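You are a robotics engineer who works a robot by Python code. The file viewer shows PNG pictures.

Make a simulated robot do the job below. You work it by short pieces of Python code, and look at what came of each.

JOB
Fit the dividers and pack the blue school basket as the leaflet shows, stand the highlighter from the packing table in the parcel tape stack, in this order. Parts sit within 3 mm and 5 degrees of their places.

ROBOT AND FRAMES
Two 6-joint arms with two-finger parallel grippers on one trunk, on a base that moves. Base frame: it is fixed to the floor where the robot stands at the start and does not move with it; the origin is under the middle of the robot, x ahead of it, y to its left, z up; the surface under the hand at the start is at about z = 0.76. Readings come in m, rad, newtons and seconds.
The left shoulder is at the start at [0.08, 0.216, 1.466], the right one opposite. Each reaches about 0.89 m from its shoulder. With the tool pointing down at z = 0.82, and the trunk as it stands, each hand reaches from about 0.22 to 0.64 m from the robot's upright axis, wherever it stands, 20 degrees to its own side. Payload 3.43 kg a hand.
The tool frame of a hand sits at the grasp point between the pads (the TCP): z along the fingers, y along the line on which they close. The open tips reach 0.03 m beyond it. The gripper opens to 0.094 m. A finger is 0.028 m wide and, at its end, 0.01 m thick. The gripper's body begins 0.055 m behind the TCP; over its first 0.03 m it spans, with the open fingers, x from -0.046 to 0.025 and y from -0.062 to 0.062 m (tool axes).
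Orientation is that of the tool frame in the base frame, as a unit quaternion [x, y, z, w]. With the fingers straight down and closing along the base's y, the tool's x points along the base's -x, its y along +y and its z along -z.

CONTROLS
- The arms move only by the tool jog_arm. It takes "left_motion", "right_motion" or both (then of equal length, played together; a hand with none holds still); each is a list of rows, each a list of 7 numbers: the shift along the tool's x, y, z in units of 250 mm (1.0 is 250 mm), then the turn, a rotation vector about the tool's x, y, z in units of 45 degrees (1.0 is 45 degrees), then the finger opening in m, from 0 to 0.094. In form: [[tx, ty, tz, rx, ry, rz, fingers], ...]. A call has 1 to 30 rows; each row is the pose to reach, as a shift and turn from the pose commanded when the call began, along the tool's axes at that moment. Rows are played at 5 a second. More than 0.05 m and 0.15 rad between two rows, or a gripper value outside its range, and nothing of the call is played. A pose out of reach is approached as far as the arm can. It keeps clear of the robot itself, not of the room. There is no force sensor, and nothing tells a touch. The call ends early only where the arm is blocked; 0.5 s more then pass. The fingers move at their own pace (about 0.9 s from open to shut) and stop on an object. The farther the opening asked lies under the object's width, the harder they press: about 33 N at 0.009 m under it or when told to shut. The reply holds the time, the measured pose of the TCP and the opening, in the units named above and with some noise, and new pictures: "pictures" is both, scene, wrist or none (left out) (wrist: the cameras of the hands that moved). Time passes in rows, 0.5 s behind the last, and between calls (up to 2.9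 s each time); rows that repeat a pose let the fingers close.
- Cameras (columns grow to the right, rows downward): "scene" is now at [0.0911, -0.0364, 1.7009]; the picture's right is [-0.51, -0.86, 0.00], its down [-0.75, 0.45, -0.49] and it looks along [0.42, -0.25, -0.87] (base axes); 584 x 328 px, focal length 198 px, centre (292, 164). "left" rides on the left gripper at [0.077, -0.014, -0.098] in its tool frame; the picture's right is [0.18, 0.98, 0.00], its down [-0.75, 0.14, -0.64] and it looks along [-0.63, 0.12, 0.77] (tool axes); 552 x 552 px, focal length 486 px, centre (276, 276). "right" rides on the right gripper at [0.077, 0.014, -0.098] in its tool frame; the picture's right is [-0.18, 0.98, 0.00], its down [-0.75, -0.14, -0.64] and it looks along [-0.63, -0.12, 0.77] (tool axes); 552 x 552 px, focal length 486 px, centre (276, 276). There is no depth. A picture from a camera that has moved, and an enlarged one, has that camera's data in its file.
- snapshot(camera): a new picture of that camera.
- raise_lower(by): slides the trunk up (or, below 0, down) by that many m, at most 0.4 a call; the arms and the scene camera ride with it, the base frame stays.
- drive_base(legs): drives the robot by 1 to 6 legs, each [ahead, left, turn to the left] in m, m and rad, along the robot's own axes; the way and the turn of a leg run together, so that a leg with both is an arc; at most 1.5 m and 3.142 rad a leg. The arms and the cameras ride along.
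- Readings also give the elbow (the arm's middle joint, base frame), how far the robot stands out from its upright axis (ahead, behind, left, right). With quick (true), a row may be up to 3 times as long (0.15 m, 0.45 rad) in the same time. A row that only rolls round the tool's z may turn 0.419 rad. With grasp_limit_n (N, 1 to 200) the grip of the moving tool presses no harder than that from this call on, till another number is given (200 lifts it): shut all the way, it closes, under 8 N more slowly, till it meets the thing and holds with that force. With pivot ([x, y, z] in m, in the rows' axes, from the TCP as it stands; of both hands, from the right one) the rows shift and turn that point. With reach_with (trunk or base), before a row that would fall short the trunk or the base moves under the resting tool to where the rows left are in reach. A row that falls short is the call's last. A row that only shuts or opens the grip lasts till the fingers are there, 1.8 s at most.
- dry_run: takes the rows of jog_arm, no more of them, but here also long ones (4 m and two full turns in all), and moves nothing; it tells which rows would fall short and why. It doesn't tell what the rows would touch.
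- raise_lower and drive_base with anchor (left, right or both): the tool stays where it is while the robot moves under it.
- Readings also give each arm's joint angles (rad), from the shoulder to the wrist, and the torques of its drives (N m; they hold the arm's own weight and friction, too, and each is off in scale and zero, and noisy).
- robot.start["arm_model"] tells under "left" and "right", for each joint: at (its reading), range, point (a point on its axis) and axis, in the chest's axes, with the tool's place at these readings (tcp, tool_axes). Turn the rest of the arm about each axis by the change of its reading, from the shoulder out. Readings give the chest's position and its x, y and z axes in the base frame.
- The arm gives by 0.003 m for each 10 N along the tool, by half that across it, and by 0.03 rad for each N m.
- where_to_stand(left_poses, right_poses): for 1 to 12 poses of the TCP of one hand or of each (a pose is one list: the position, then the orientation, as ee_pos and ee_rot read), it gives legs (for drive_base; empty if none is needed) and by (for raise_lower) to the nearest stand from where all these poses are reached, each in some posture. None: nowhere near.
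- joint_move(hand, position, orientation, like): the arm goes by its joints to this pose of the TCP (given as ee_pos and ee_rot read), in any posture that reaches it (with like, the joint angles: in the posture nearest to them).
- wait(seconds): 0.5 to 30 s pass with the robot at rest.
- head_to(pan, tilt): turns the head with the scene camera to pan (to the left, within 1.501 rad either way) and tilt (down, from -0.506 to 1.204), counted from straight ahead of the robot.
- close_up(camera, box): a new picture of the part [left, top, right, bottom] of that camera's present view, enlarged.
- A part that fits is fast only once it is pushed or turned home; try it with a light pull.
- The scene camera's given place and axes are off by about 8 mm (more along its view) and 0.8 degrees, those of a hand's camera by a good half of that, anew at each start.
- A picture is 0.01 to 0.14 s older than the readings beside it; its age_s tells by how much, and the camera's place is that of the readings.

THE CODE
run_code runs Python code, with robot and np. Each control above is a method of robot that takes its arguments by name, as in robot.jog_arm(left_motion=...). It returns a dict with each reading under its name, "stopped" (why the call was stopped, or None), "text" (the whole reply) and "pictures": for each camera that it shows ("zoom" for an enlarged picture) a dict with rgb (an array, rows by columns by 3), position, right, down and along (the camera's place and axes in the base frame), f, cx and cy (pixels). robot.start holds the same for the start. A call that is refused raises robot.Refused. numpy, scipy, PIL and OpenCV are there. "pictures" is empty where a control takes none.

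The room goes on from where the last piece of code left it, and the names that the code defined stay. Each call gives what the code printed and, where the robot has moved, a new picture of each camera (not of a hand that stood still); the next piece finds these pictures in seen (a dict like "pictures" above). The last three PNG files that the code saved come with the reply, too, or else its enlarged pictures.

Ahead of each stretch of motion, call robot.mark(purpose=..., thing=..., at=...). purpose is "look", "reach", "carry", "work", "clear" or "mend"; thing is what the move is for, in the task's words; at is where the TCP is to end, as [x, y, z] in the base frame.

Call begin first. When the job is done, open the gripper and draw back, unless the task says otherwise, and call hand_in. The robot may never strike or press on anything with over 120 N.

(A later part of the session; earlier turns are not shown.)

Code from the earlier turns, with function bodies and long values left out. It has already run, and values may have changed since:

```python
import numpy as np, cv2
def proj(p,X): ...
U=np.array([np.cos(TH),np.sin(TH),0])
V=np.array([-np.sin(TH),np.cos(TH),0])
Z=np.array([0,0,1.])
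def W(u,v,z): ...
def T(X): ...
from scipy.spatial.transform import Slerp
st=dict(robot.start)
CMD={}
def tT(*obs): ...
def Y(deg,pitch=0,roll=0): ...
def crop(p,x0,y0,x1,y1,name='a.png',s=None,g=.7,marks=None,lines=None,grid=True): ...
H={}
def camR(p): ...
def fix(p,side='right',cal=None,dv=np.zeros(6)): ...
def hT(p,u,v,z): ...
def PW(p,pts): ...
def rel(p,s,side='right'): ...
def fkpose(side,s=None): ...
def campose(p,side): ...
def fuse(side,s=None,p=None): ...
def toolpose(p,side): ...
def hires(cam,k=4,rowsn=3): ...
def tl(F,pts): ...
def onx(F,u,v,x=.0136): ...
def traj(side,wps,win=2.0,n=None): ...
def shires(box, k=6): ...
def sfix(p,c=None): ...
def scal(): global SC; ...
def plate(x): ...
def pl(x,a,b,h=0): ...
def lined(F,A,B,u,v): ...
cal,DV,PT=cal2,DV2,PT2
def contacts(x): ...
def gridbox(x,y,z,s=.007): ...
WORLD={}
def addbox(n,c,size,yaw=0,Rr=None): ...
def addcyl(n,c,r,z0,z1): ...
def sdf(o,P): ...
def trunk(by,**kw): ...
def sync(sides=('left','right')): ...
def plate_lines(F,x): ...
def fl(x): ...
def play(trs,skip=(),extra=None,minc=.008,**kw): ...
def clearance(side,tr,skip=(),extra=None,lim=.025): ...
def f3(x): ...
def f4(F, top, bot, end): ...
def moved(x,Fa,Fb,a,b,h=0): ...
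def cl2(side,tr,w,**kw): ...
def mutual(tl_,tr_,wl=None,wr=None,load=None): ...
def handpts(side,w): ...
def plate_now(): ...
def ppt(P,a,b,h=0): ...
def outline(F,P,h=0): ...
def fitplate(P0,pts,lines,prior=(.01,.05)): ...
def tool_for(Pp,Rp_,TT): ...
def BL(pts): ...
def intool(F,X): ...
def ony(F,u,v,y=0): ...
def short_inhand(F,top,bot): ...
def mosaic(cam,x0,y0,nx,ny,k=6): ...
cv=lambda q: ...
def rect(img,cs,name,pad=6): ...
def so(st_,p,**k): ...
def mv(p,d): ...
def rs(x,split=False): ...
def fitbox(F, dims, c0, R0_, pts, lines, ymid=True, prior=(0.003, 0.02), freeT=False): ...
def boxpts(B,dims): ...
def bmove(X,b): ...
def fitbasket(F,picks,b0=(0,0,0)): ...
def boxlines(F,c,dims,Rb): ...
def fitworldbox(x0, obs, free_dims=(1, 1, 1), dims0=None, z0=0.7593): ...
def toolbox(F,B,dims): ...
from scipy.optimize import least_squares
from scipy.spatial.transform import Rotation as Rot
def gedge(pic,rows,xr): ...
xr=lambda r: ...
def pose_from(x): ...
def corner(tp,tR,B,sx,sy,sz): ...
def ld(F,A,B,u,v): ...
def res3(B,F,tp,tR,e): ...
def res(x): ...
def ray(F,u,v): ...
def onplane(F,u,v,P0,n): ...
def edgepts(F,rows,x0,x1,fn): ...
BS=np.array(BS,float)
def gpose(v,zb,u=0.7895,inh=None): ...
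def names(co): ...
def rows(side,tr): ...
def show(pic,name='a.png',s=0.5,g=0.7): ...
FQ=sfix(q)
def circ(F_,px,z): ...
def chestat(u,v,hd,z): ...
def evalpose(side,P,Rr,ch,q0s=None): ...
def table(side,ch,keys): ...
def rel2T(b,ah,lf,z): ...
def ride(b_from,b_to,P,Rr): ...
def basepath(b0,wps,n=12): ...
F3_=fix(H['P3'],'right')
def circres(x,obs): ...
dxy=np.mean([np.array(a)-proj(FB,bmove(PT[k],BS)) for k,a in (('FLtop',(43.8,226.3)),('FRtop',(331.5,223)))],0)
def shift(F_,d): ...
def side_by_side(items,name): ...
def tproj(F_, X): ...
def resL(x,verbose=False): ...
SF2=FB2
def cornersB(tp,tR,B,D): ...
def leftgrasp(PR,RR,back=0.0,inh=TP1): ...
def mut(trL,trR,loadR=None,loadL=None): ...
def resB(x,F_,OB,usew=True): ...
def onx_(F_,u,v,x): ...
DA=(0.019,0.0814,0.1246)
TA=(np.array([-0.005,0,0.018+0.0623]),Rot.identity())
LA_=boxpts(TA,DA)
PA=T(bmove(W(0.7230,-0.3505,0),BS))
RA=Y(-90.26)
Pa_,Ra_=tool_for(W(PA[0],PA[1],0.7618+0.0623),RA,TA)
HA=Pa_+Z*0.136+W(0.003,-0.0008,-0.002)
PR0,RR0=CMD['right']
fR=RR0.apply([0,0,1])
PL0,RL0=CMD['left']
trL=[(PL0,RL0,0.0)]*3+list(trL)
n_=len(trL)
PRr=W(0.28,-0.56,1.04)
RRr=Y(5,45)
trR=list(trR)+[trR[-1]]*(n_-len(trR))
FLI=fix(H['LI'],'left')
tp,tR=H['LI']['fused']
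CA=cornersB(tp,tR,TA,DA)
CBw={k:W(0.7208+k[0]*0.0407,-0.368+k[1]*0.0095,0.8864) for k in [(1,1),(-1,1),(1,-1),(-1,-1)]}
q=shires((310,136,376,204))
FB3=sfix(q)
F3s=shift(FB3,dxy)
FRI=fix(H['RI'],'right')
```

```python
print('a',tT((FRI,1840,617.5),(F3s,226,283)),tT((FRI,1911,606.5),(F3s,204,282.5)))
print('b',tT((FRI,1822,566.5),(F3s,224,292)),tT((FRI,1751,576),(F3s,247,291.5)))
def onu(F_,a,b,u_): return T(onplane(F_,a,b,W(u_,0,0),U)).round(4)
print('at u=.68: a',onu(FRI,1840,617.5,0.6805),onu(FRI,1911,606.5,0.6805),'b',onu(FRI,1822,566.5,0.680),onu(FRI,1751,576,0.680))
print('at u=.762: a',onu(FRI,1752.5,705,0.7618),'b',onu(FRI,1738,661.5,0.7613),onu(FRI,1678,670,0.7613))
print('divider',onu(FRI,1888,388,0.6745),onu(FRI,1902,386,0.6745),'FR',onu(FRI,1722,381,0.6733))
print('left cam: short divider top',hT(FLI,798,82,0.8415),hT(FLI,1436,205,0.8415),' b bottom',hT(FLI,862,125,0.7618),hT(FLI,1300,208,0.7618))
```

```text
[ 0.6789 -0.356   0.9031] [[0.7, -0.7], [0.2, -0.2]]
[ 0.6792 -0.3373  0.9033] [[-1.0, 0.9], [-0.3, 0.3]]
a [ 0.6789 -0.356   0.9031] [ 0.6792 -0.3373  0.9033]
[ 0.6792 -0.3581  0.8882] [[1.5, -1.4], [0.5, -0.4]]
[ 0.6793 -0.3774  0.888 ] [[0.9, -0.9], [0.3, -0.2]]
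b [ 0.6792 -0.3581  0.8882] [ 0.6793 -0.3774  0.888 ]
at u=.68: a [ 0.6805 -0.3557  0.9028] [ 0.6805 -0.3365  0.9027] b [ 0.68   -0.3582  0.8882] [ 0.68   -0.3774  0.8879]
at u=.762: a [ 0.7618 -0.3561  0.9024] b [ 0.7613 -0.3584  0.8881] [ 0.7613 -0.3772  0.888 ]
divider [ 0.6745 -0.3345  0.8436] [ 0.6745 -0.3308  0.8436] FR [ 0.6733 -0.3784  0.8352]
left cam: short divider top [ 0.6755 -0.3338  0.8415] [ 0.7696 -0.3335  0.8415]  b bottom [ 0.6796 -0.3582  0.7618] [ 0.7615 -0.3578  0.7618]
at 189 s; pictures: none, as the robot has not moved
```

```python
P0_,R0_=CMD['left']
P1_=P0_+U*0.0006-Z*0.052
trL=traj('left',[(P0_+U*0.0006-Z*0.022,R0_,0.0,0.008),(P1_,R0_,0.0,0.012)])
r=play({'left':trL},minc=0.004,pictures='none')
def lookA():
    global FRI,FLI,tp,tR,CA,F3s
    H['RI']=hires('right'); FRI=fix(H['RI'],'right')
    H['LI']=hires('left'); FLI=fix(H['LI'],'left'); tp,tR=H['LI']['fused']
    CA=cornersB(tp,tR,TA,DA)
    for k,X in CA.items(): print(k,T(X).round(4))
    crop(FRI,1600,250,2050,1000,'a.png',s=1.8,marks=[tuple(proj(FRI,X)) for X in list(CA.values())])
    crop(FLI,400,0,2000,1300,'b.png',s=0.7,marks=[tuple(proj(FLI,X)) for X in list(CA.values())])
lookA()
```

```text
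left 8 rows; near: {}
t 191.2 stopped None base [0.0713, -0.0696, -1.225] chest z 1.5038
left T [ 0.7206 -0.3419  0.9893] err mm [-4.3  0.5  2.9] rot err deg [-0.16 -0.03 -0.23] w 0.0798 q [0.124, 0.632, 0.0, 0.935, 0.002, -1.564, -0.84]
(1, 1, 1) [ 0.7616 -0.3391  0.847 ]
(1, 1, -1) [ 0.7616 -0.3387  0.9716]
(1, -1, 1) [ 0.6802 -0.3383  0.8469]
(1, -1, -1) [ 0.6802 -0.3378  0.9715]
(-1, 1, 1) [ 0.7614 -0.3581  0.847 ]
(-1, 1, -1) [ 0.7614 -0.3577  0.9716]
(-1, -1, 1) [ 0.68   -0.3573  0.847 ]
(-1, -1, -1) [ 0.68   -0.3568  0.9716]
at 191 s; pictures: scene, left, a.png, b.png
```

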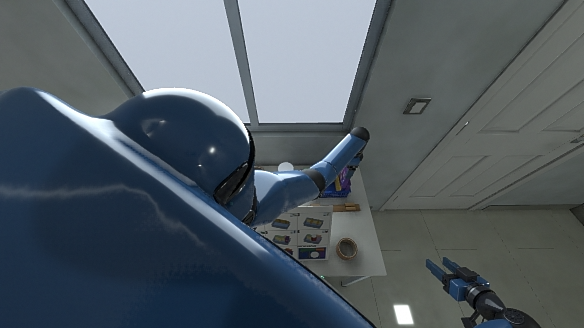

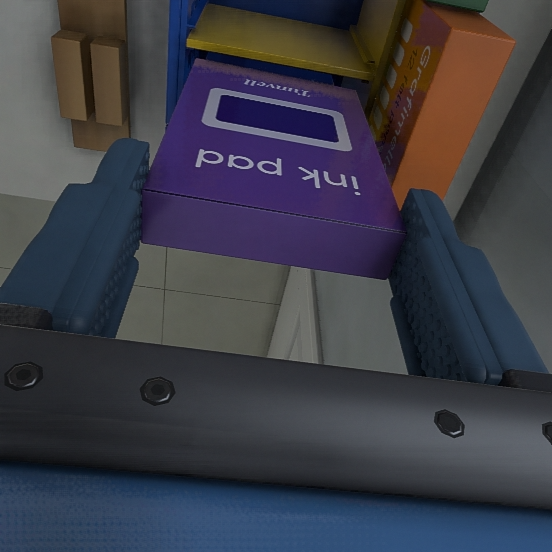

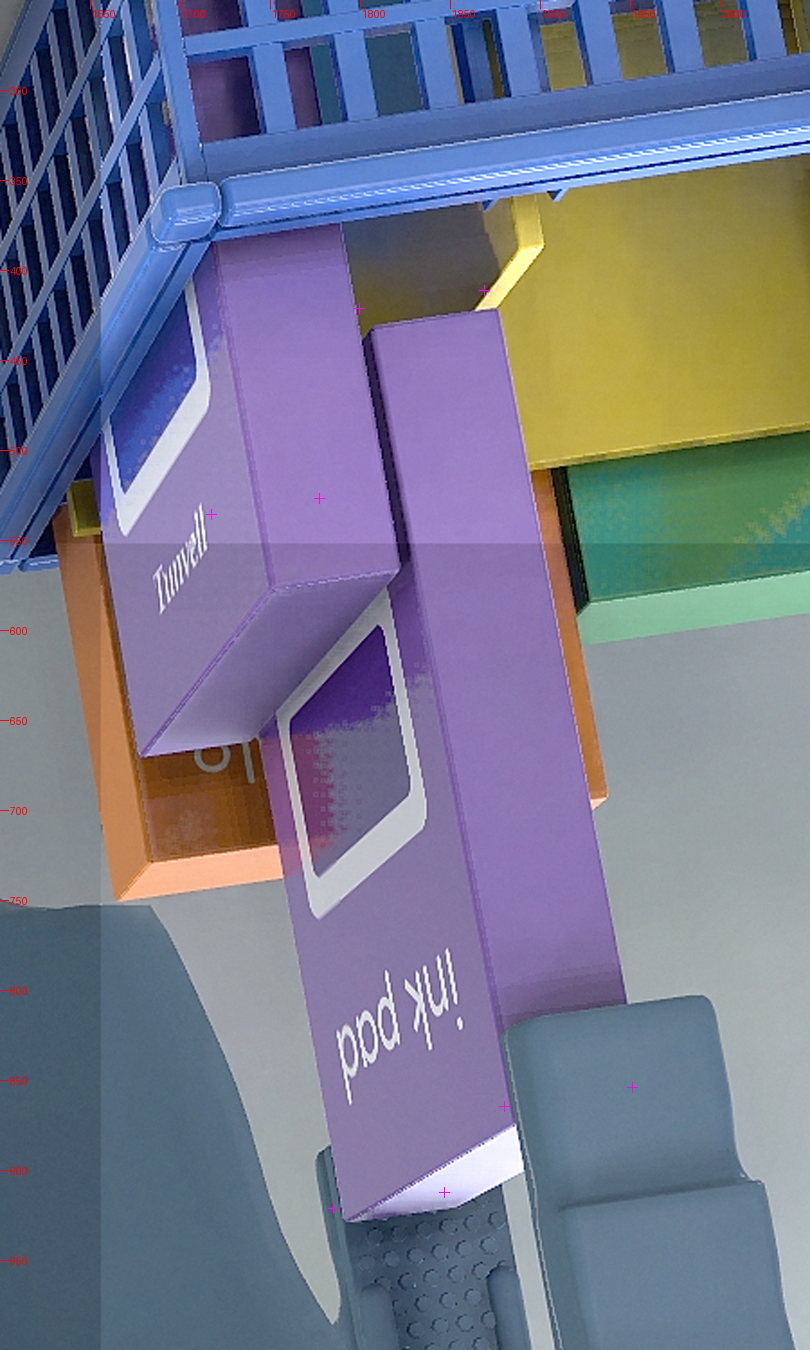

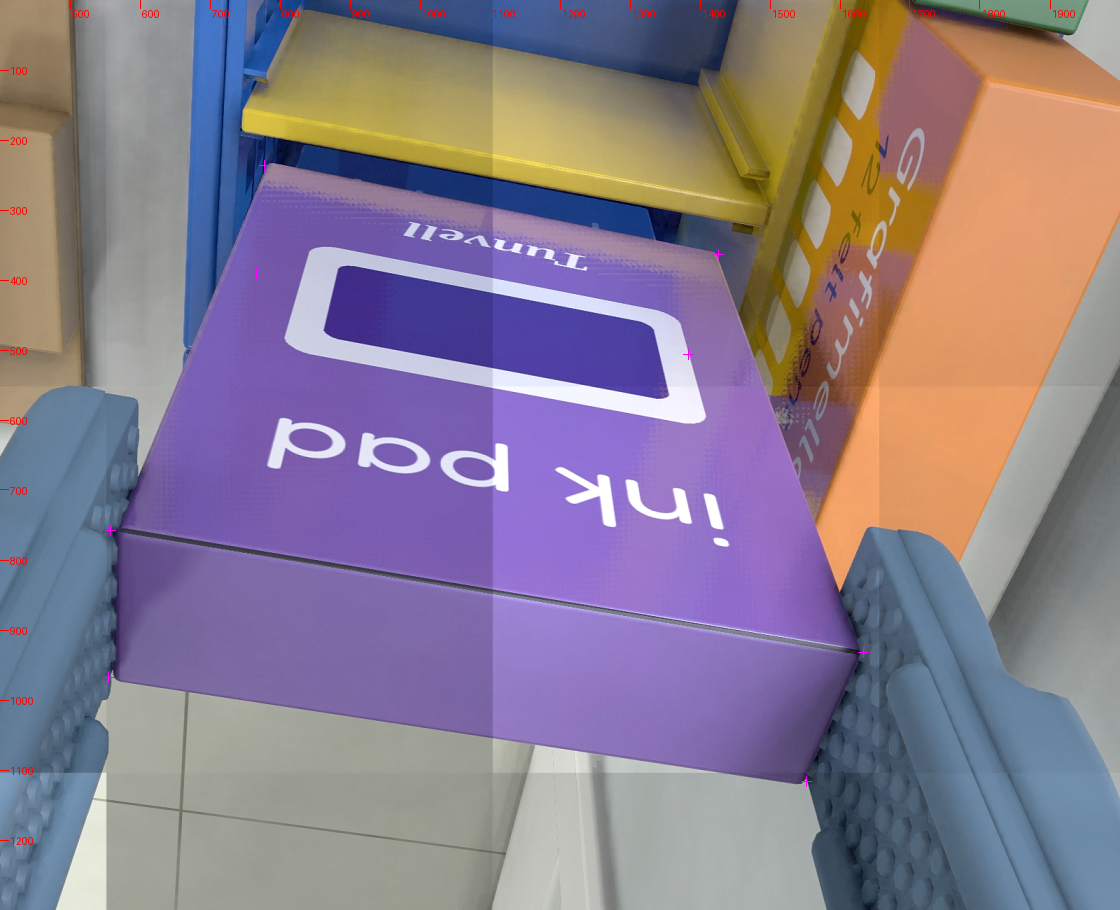

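```python
print(hT(FLI,782,113,0.834),hT(FLI,1478,230,0.834))
P0_,R0_=CMD['left']
P1_=P0_-U*0.0006+V*0.0003-Z*0.0848
trL=traj('left',[(P0_-Z*0.02,R0_,0.0,0.007),(P1_+Z*0.02,R0_,0.0,0.016),(P1_,R0_,0.0,0.006)])
r=play({'left':trL},minc=0.004,skip=('purpleB','orange'),pictures='none')
lookA(); print(st['left_joint torques'])
```

```text
[ 0.6783 -0.3279  0.834 ] [ 0.7663 -0.3258  0.834 ]
left 11 rows; near: {}
t 193.9 stopped None base [0.0713, -0.0696, -1.225] chest z 1.5041
left T [ 0.7183 -0.3412  0.9049] err mm [-6.   0.9  3.3] rot err deg [-0.23 -0.12 -0.23] w 0.0798 q [0.124, 0.864, 0.0, 0.204, 0.002, -1.065, -0.84]
(1, 1, 1) [ 0.7599 -0.3383  0.7628]
(1, 1, -1) [ 0.7598 -0.3379  0.8874]
(1, -1, 1) [ 0.6785 -0.3376  0.7627]
(1, -1, -1) [ 0.6784 -0.3371  0.8873]
(-1, 1, 1) [ 0.7597 -0.3573  0.7629]
(-1, 1, -1) [ 0.7596 -0.3569  0.8875]
(-1, -1, 1) [ 0.6783 -0.3566  0.7628]
(-1, -1, -1) [ 0.6782 -0.3561  0.8874]
[-0.66, 20.37, 0.37, 7.01, 0.0, -0.18, 0.15]
at 194 s; pictures: scene, left, a.png, b.png
```

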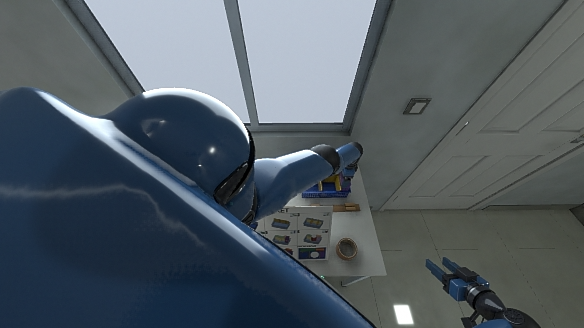

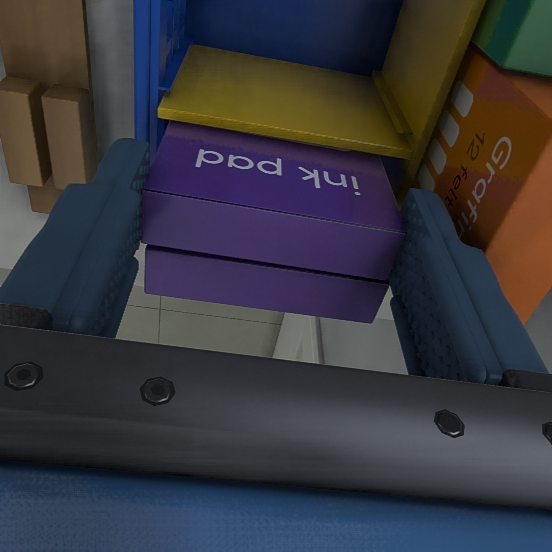

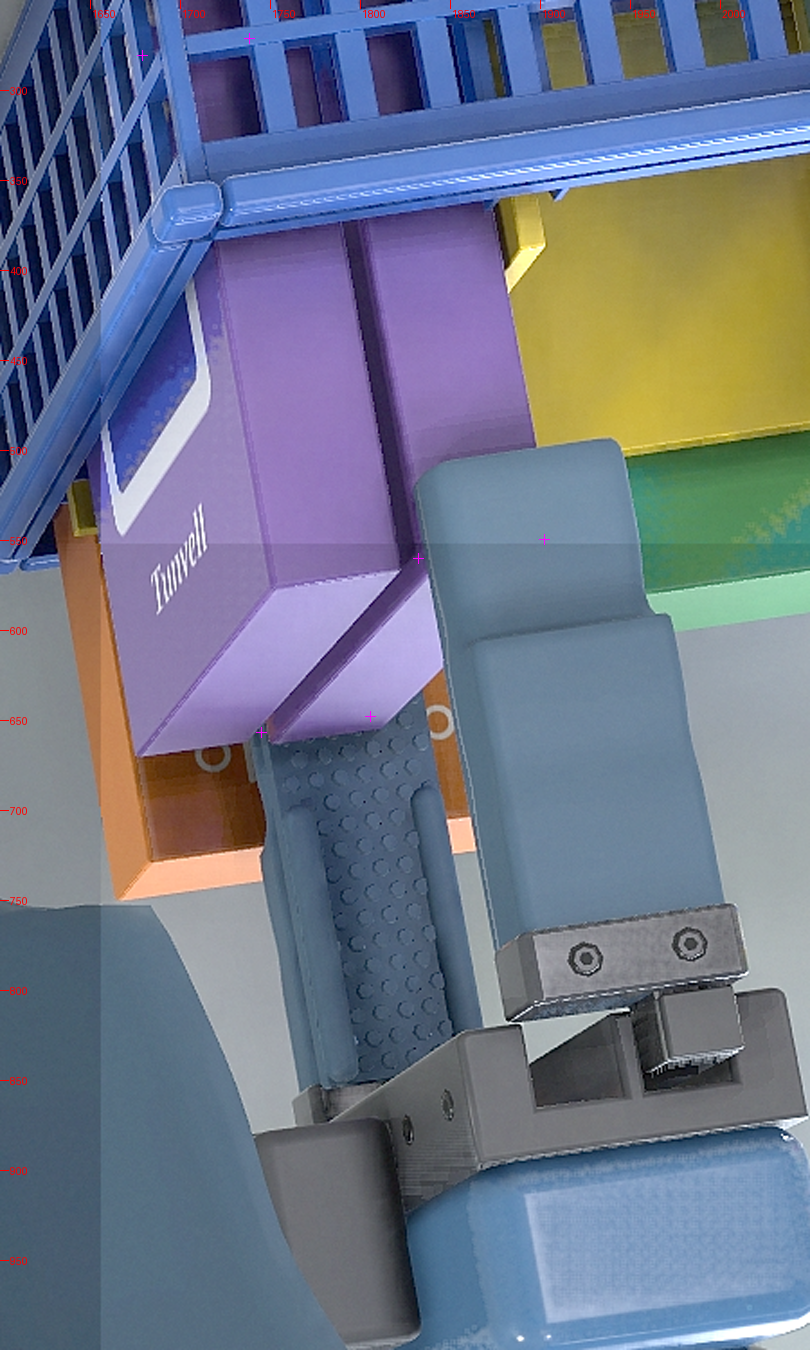

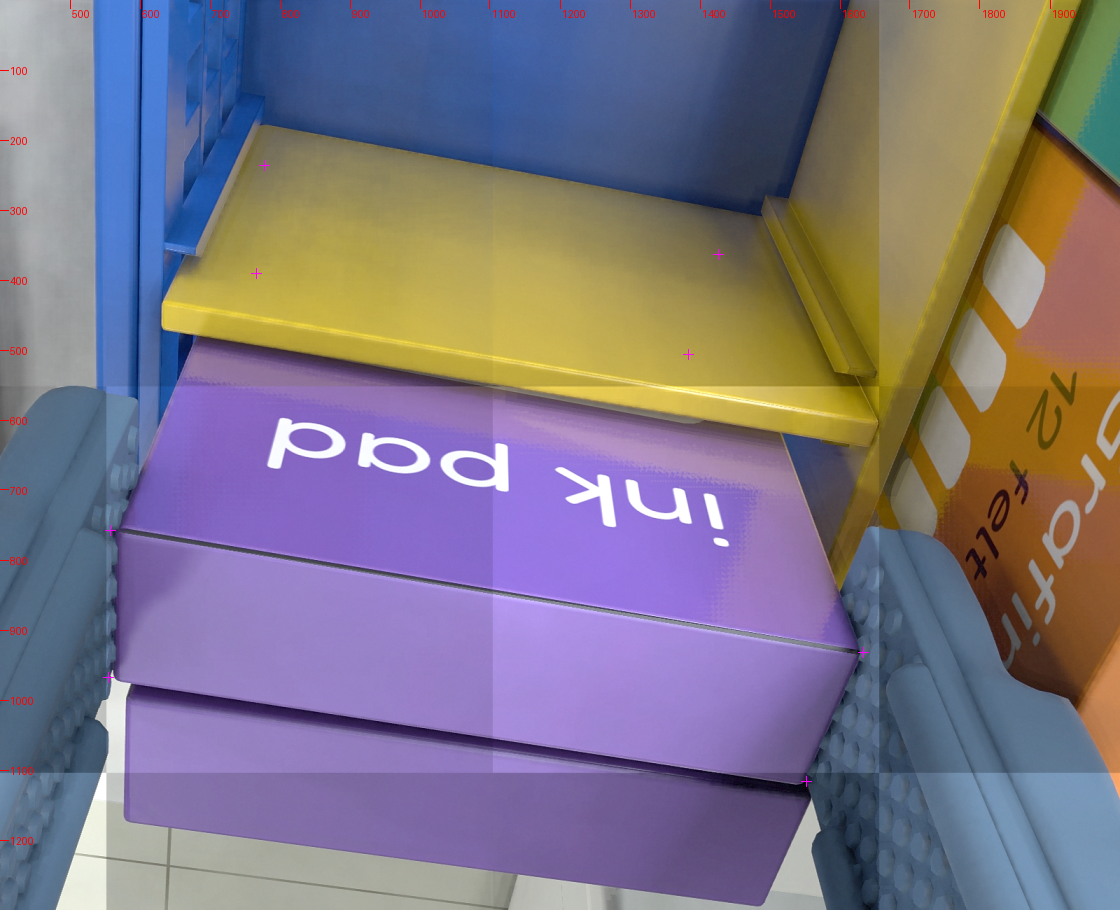

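```python
print('front wall inner',hT(FLI,637,300,0.8338),hT(FLI,645,20,0.8338))
print('long div front top',hT(FLI,1656,600,0.8415),hT(FLI,1872,0,0.8415))
print('short div',hT(FLI,631,468,0.8415),hT(FLI,1640,636,0.8415))
print('a',[hT(FLI,a,b,0.8874).round(4) for a,b in [(567,757),(1627,931),(566,971),(1549,1117)]])
print('b',[hT(FLI,a,b,0.8864).round(4) for a,b in [(582,988),(1556,1137),(578,1173),(1492,1294)]])
print('nominal from front wall',0.7230-(0.6764-0.0013*0.86))
```

```text
front wall inner [ 0.674  -0.3229  0.8338] [ 0.6741 -0.3007  0.8338]
long div front top [ 0.7694 -0.3307  0.8415] [ 0.7679 -0.2807  0.8415]
short div [ 0.6752 -0.3349  0.8415] [ 0.7692 -0.3344  0.8415]
a [array([ 0.6791, -0.3369,  0.8874]), array([ 0.7592, -0.3379,  0.8874]), array([ 0.679 , -0.3562,  0.8874]), array([ 0.7594, -0.357 ,  0.8874])]
b [array([ 0.6801, -0.3585,  0.8864]), array([ 0.7612, -0.3598,  0.8864]), array([ 0.6799, -0.3786,  0.8864]), array([ 0.7616, -0.3789,  0.8864])]
nominal from front wall 0.04771799999999993
at 194 s; pictures: none, as the robot has not moved
```

```python
P0_,R0_=CMD['left']
P1_=P0_+U*0.002-Z*0.0008
r=play({'left':[(P0_+U*0.0015,R0_,0.0),(P1_,R0_,0.0)]},minc=0.004,skip=('purpleB','orange'),pictures='none')
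lookA(); print(st['left_joint torques'])
print('a',[hT(FLI,a,b,CA[(1,1,-1)][2]).round(4) for a,b in [(567,757),(1627,931),(566,971),(1549,1117)]])
```

```text
left 2 rows; near: {}
2 rows; DRY: left hand would fall short: row 2 (row 2: the arm is stretched; short by 0.003 m and 0.0 rad; the last pose is in reach with the trunk moved by -0.1 m; with reach_with the robot looks for a place from which the rows are in reach)
left rows 2 ik err 7.4 mm, joint margin 0.18, arm axis-leaflet 0.210 qmin [ 0.13  0.85  0.    0.22 -0.   -1.06 -0.84] qmax [ 0.13  0.85  0.    0.22 -0.   -1.06 -0.84]
Traceback (most recent call last):
  File "code172", line 4, in <module>
    r=play({'left':[(P0_+U*0.0015,R0_,0.0),(P1_,R0_,0.0)]},minc=0.004,skip=('purpleB','orange'),pictures='none')
  File "code50", line 7, in play
    return _play(trs,**kw)
  File "code16", line 22, in play
    raise RuntimeError('not in reach')
RuntimeError: not in reach
at 194 s; pictures: scene
```

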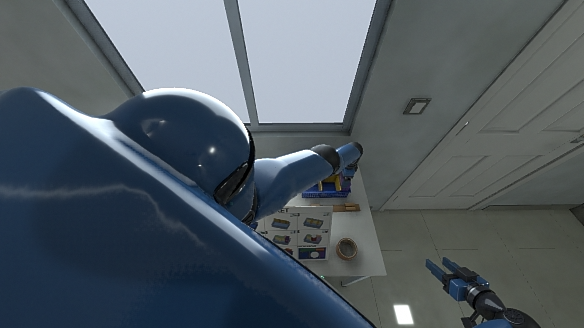

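```python
c_before=CMD['left']
r=trunk(-0.025,anchor='left')
print(st['stopped'],T(c_before[0]),T(CMD['left'][0]),st['left_joint angles'])
lookA(); print(st['left_joint torques'])
print('a',[hT(FLI,a,b,CA[(1,1,-1)][2]).round(4) for a,b in [(567,757),(1627,931),(566,971),(1549,1117)]])
```

```text
t 197.0 stopped None base [0.0713, -0.0696, -1.225] chest z 1.4798
None [ 0.7243 -0.3421  0.9016] [ 0.7206 -0.343   0.9048] [0.124, 0.71, 0.0, 0.595, 0.002, -1.3, -0.84]
(1, 1, 1) [ 0.7611 -0.3394  0.7618]
(1, 1, -1) [ 0.7609 -0.339   0.8864]
(1, -1, 1) [ 0.6797 -0.3386  0.7617]
(1, -1, -1) [ 0.6795 -0.3382  0.8863]
(-1, 1, 1) [ 0.7609 -0.3584  0.7619]
(-1, 1, -1) [ 0.7608 -0.358   0.8865]
(-1, -1, 1) [ 0.6795 -0.3576  0.7618]
(-1, -1, -1) [ 0.6794 -0.3572  0.8864]
[-0.89, 20.63, 0.49, 7.27, -0.02, -0.05, 0.11]
a [array([ 0.6802, -0.338 ,  0.8864]), array([ 0.7604, -0.339 ,  0.8864]), array([ 0.6802, -0.3573,  0.8864]), array([ 0.7606, -0.3581,  0.8864])]
at 197 s; pictures: scene, right, a.png, b.png
```

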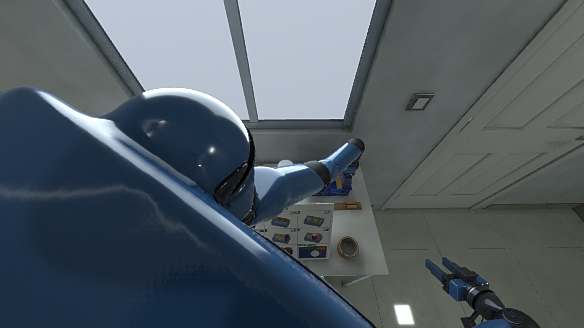

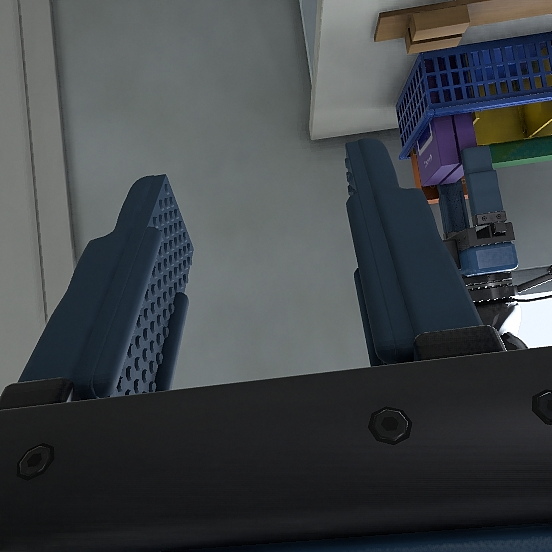

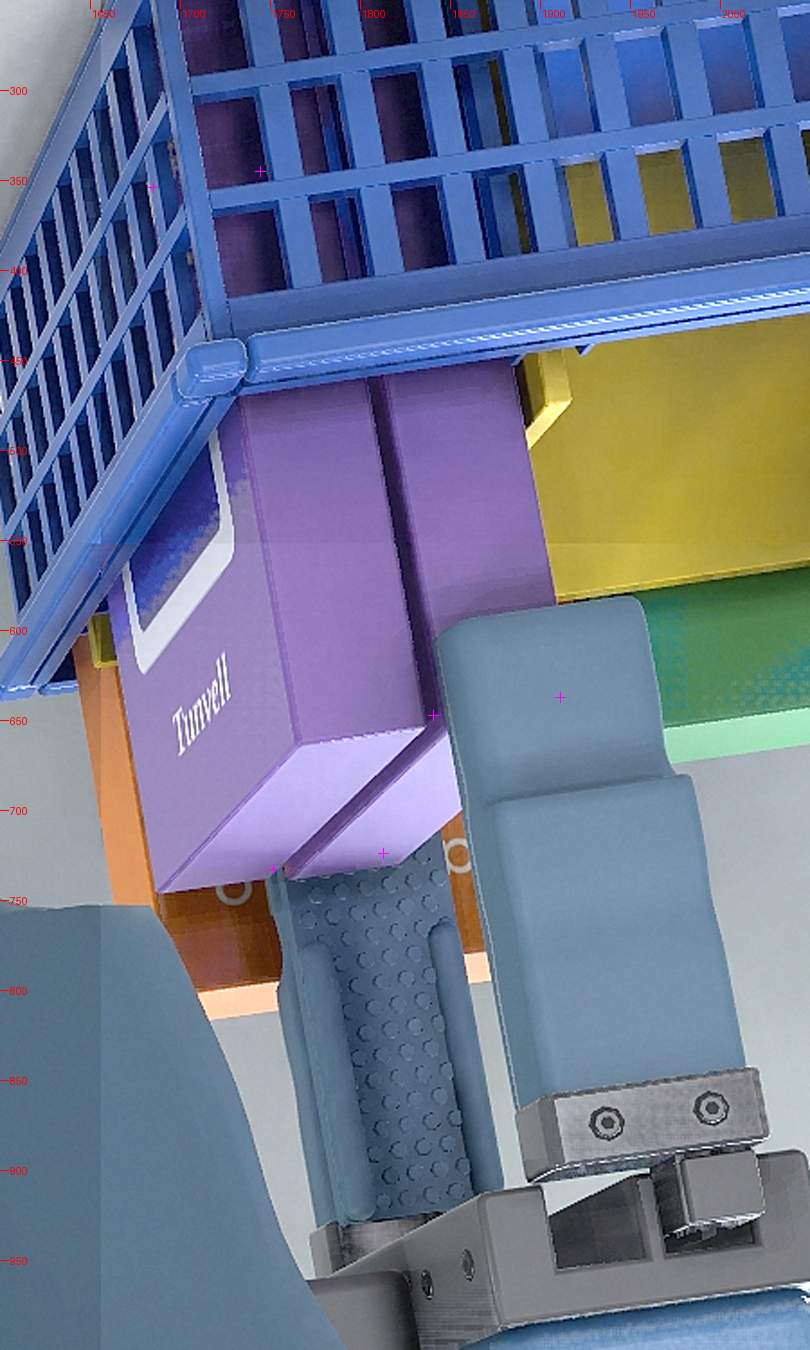

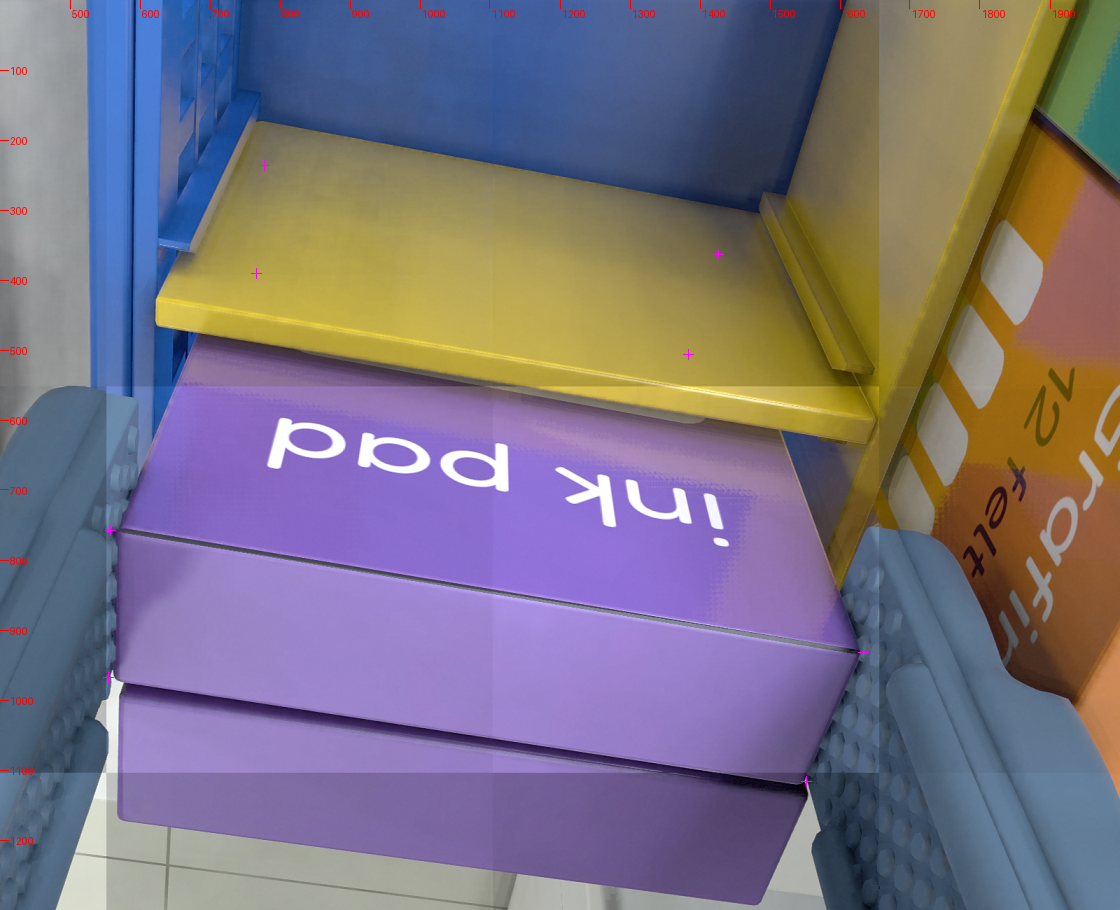

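```python
P0_,R0_=CMD['left']
P1_=P0_+U*0.0017+V*0.0003-Z*0.0005
r=play({'left':[(P0_+U*0.0015+V*0.0003,R0_,0.0),(P1_,R0_,0.0)]},minc=0.004,skip=('purpleB','orange'),pictures='none')
lookA(); print(st['left_joint torques'])
print('a',[hT(FLI,a,b,CA[(1,1,-1)][2]).round(4) for a,b in [(567,757),(1627,931),(566,971),(1549,1117)]])
```

```text
left 2 rows; near: {}
t 197.7 stopped None base [0.0713, -0.0696, -1.225] chest z 1.4798
left T [ 0.7215 -0.3425  0.9044] err mm [-0.8  0.1  0.1] rot err deg [0.07 0.06 0.08] w 0.0798 q [0.126, 0.716, 0.0, 0.585, 0.002, -1.297, -0.841]
(1, 1, 1) [ 0.7625 -0.3387  0.7622]
(1, 1, -1) [ 0.7625 -0.3383  0.8868]
(1, -1, 1) [ 0.6811 -0.3379  0.7621]
(1, -1, -1) [ 0.6811 -0.3375  0.8867]
(-1, 1, 1) [ 0.7623 -0.3577  0.7622]
(-1, 1, -1) [ 0.7623 -0.3573  0.8868]
(-1, -1, 1) [ 0.6809 -0.3569  0.7622]
(-1, -1, -1) [ 0.6809 -0.3565  0.8868]
[-0.56, 19.59, 0.44, 7.91, 0.05, -0.03, 0.1]
a [array([ 0.6818, -0.3373,  0.8868]), array([ 0.7619, -0.3383,  0.8868]), array([ 0.6818, -0.3567,  0.8868]), array([ 0.7621, -0.3574,  0.8868])]
at 198 s; pictures: scene, a.png, b.png
```

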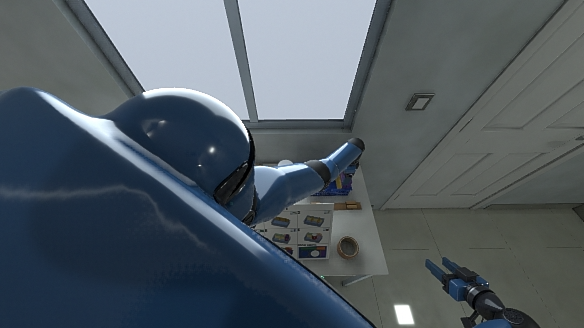

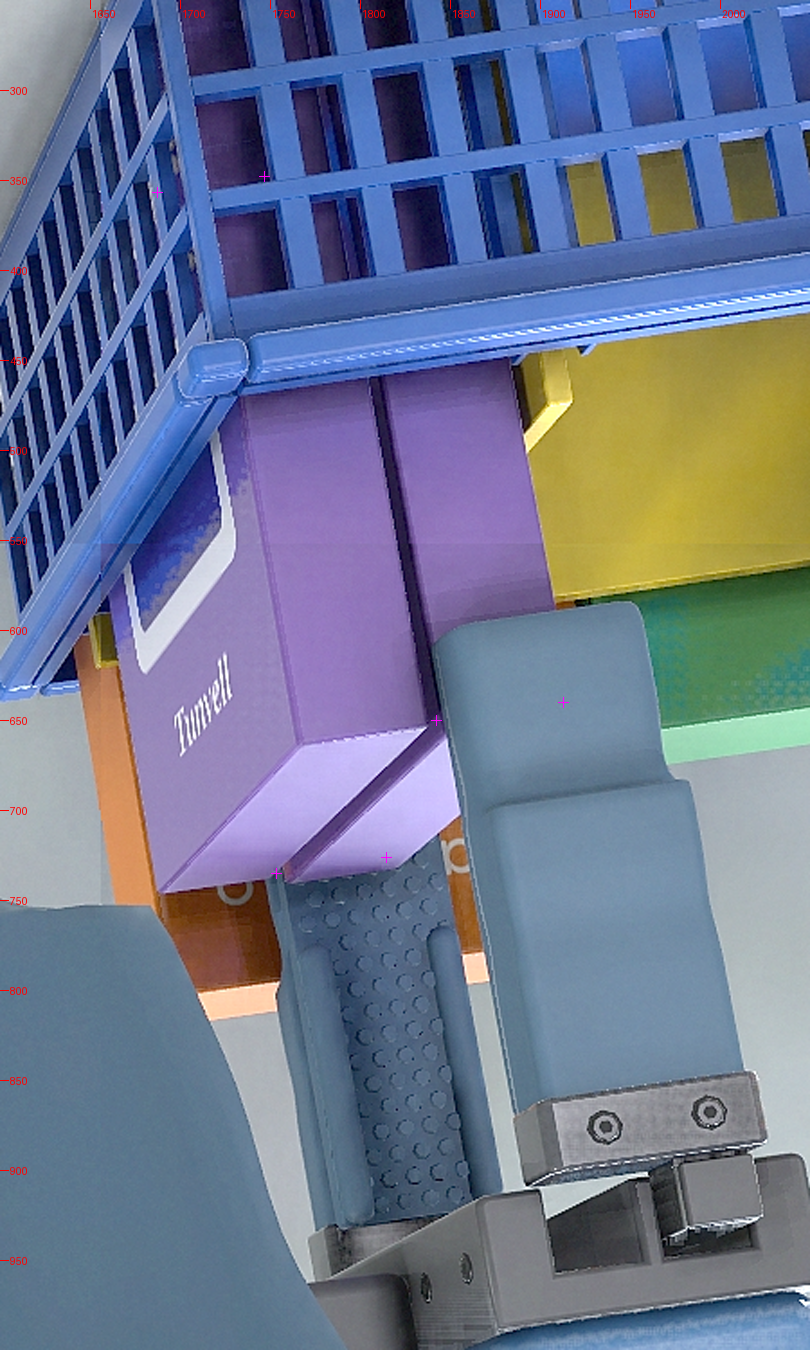

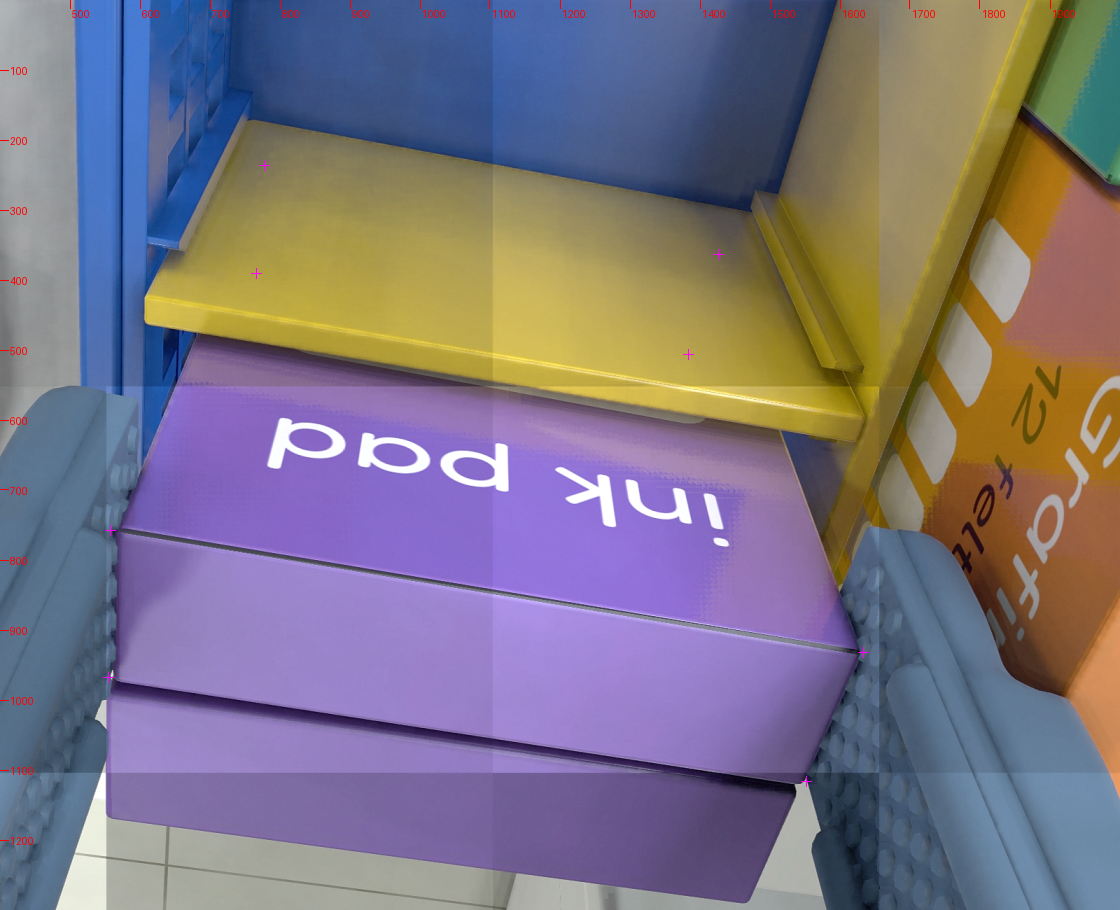

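```python
FHR=fix(H['HR'],'right'); FS2=shift(SF2,dxy)
crop(FHR,1780,20,2208,580,'a.png',s=2)
crop(SF2,95,40,215,200,'b.png',s=7)
```

```text
at 198 s; pictures: a.png, b.png
```

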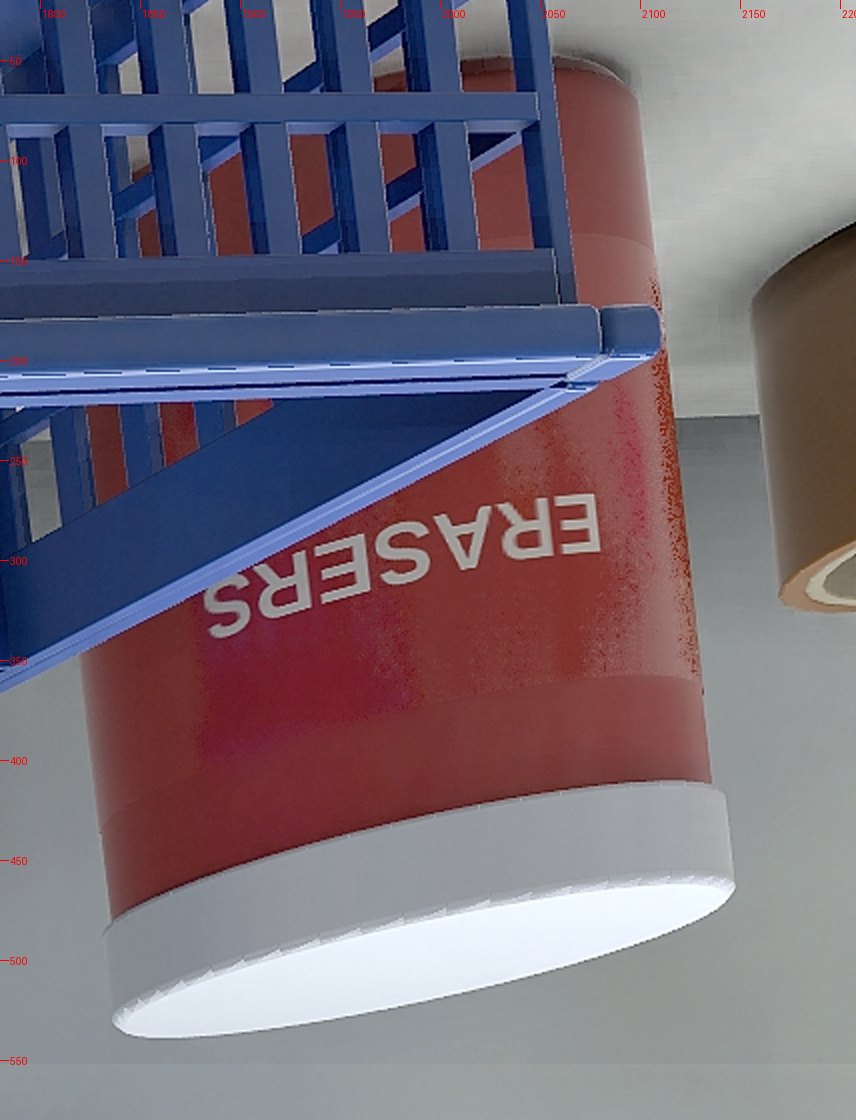

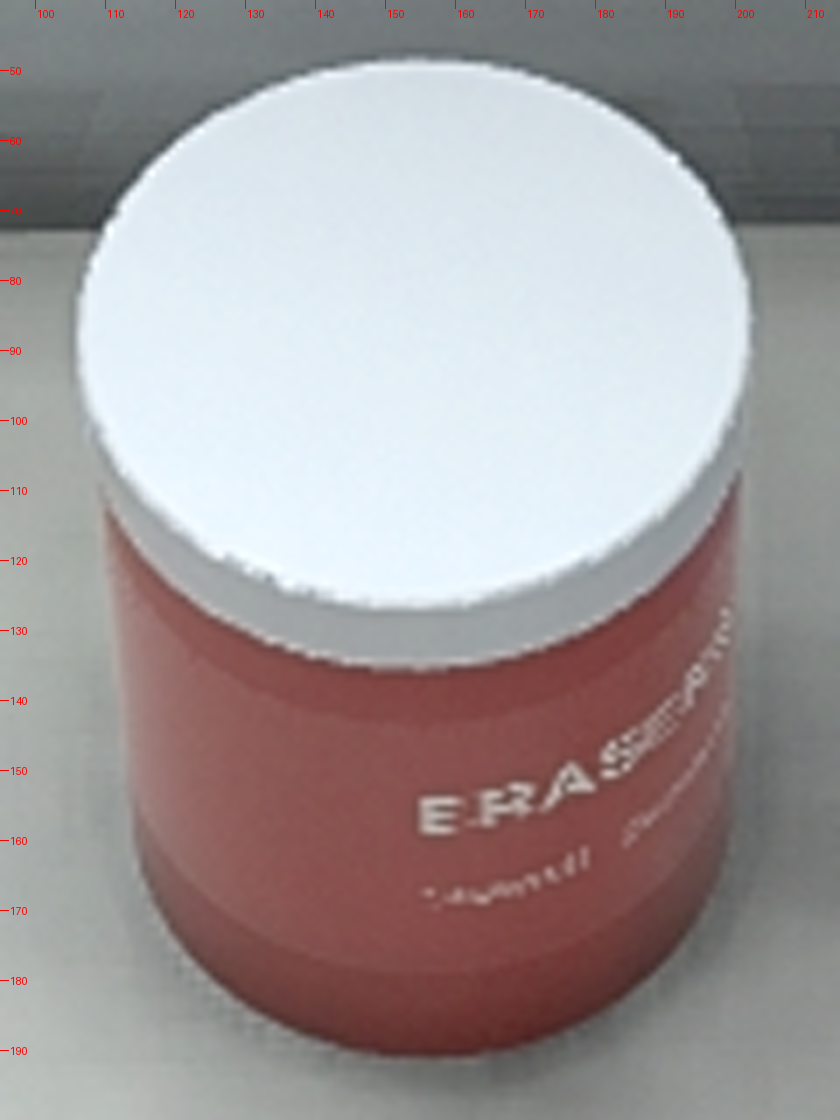

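```python
def circpx(F_,c,z,r_,n=360):
    a=np.linspace(0,2*np.pi,n,endpoint=False)
    X=W(c[0],c[1],z)+r_*(np.outer(np.cos(a),U)+np.outer(np.sin(a),V))
    d=X-F_['position']; zz=d@F_['along']
    return np.c_[F_['cx']+F_['f']*(d@F_['right'])/zz,F_['cy']+F_['f']*(d@F_['down'])/zz],zz.mean()
def cdist(F_,c,z,r_,pxs):
    C_,zz=circpx(F_,c,z,r_); out=[]
    for p_ in pxs:
        d=np.linalg.norm(C_-p_,axis=1); i=d.argmin(); t=C_[(i+1)%len(C_)]-C_[i-1]; t/=np.linalg.norm(t)
        out.append((t[0]*(p_[1]-C_[i][1])-t[1]*(p_[0]-C_[i][0]))*zz/F_['f']*1000)
    return out
FLA=fix(H['LA'],'left')
JO=[(FS2,[(106.2,87),(154,48.3),(202.3,86),(154,127),(120,60.5),(188,60),(120,116),(188,114)],2,3),
    (FS2,[(154,135.5),(125,127),(185,125)],4,3),(FS2,[(156,190.8),(125,179),(188,178.5)],5,6),
    (FHR,[(1837,530),(1870,539),(2000,521),(2148,464),(2100,459),(1980,477),(1900,501)],2,3),(FHR,[(1900,451),(2000,423),(2100,410.5)],4,3),
    (F3_,[(388,500),(216,579),(140,409),(20,427),(20,543),(330,558),(300,432)],2,3),(F3_,[(130,345),(20,359),(300,374)],4,3),
    (FLA,[(1290,120),(1510,303),(1793,70),(1340,240),(1720,222)],2,3),
    (FQ,[(401.8,264),(446,228),(495.5,268),(450,302),(415,239),(483,292)],2,3)]
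def jres(x): return np.r_[np.concatenate([cdist(F_,x[:2],x[zi],x[ri],np.array(px,float)) for F_,px,zi,ri in JO]),(x[5]-0.7593)*1e4]
s_=least_squares(jres,[0.794,-0.046,0.873,0.042,0.86,0.7593,0.041],x_scale=0.001,diff_step=1e-4)
JAR=s_.x; print(JAR.round(4)); print(s_.fun.round(1))
```

```text
[ 0.7933 -0.0474  0.8735  0.042   0.86    0.7593  0.0385]
[-0.1  0.3  0.4  0.6  0.  -0.2  0.5 -0.3  0.4 -0.1 -0.3 -0.4  0.1  0.3
 -0.  -0.   0.8  1.5  0.8  1.3  0.5  0.6  1.1  0.4  0.3  1.  -0.6 -1.
  0.5  0.3 -0.2 -0.9 -0.8 -0.6  0.9 -0.  -0.7  0.7 -0.3 -0.9 -0.3  0.3
 -0.2 -2.1 -0.1  0. ]
at 198 s; pictures: none, as the robot has not moved
```

```python
addbox('purpleA',(0.7212,-0.347,0.8241),(0.0814,0.0192,0.1246))
WORLD.pop('jar'); addcyl('jar',JAR[:2],0.042,0.7593,0.8735)
P0_,R0_=CMD['left']; Pq=P0_-U*0.0006
robot.mark(purpose='clear',thing='purple ink pad, placed beside the first',at=[float(x) for x in Pq+Z*0.035])
r=play({'left':[(Pq,R0_,0.0855)]},minc=0.004,skip=('purpleA','purpleB','orange'),pictures='none')
RJ=Y(-47); GJ=W(JAR[0],JAR[1],0.8835); HJ=GJ+Z*0.04
trL=traj('left',[(Pq+Z*0.036-U*0.001,R0_,0.0855,0.01)],win=1.0)
r=play({'left':trL},minc=0.004,skip=('purpleA','purpleB','orange'),pictures='none')
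H['LJ']=hires('left'); FLJ=fix(H['LJ'],'left'); show(H['LJ'],'a.png',0.6)
trL=traj('left',[(W(0.745,-0.24,0.955),Y(-75),0.094,0.035,0.12),(HJ+Z*0.012-V*0.02,RJ,0.094,0.035,0.12),(HJ,RJ,0.094,0.012)])
play({'left':trL},dry=True)
```

```text
left 1 rows; near: {}
t 198.5 stopped None base [0.0713, -0.0696, -1.225] chest z 1.4799
left T [ 0.7215 -0.3434  0.905 ] err mm [-0.3 -0.7  0.7] rot err deg [0.07 0.06 0.08] w 0.0858 q [0.124, 0.717, 0.0, 0.578, 0.002, -1.292, -0.84]
left 5 rows; near: {}
t 199.9 stopped None base [0.0713, -0.0696, -1.225] chest z 1.4798
left T [ 0.7185 -0.3421  0.9401] err mm [-2.2  0.5 -0.2] rot err deg [0.07 0.06 0.08] w 0.0858 q [0.122, 0.648, 0.0, 0.824, 0.002, -1.468, -0.836]
left 13 rows; near: {'fing-orange': (9.1, 0), 'fing-jar': (20.6, 12)}
13 rows; DRY: every row is in reach
left rows 13 ik err 0.0 mm, joint margin 0.36, arm axis-leaflet 0.133 qmin [ 0.14  0.4   0.    0.86 -0.   -1.65 -0.83] qmax [ 0.69  0.63  0.    1.23  0.   -1.49 -0.62]
at 200 s; pictures: scene, left, a.png
```

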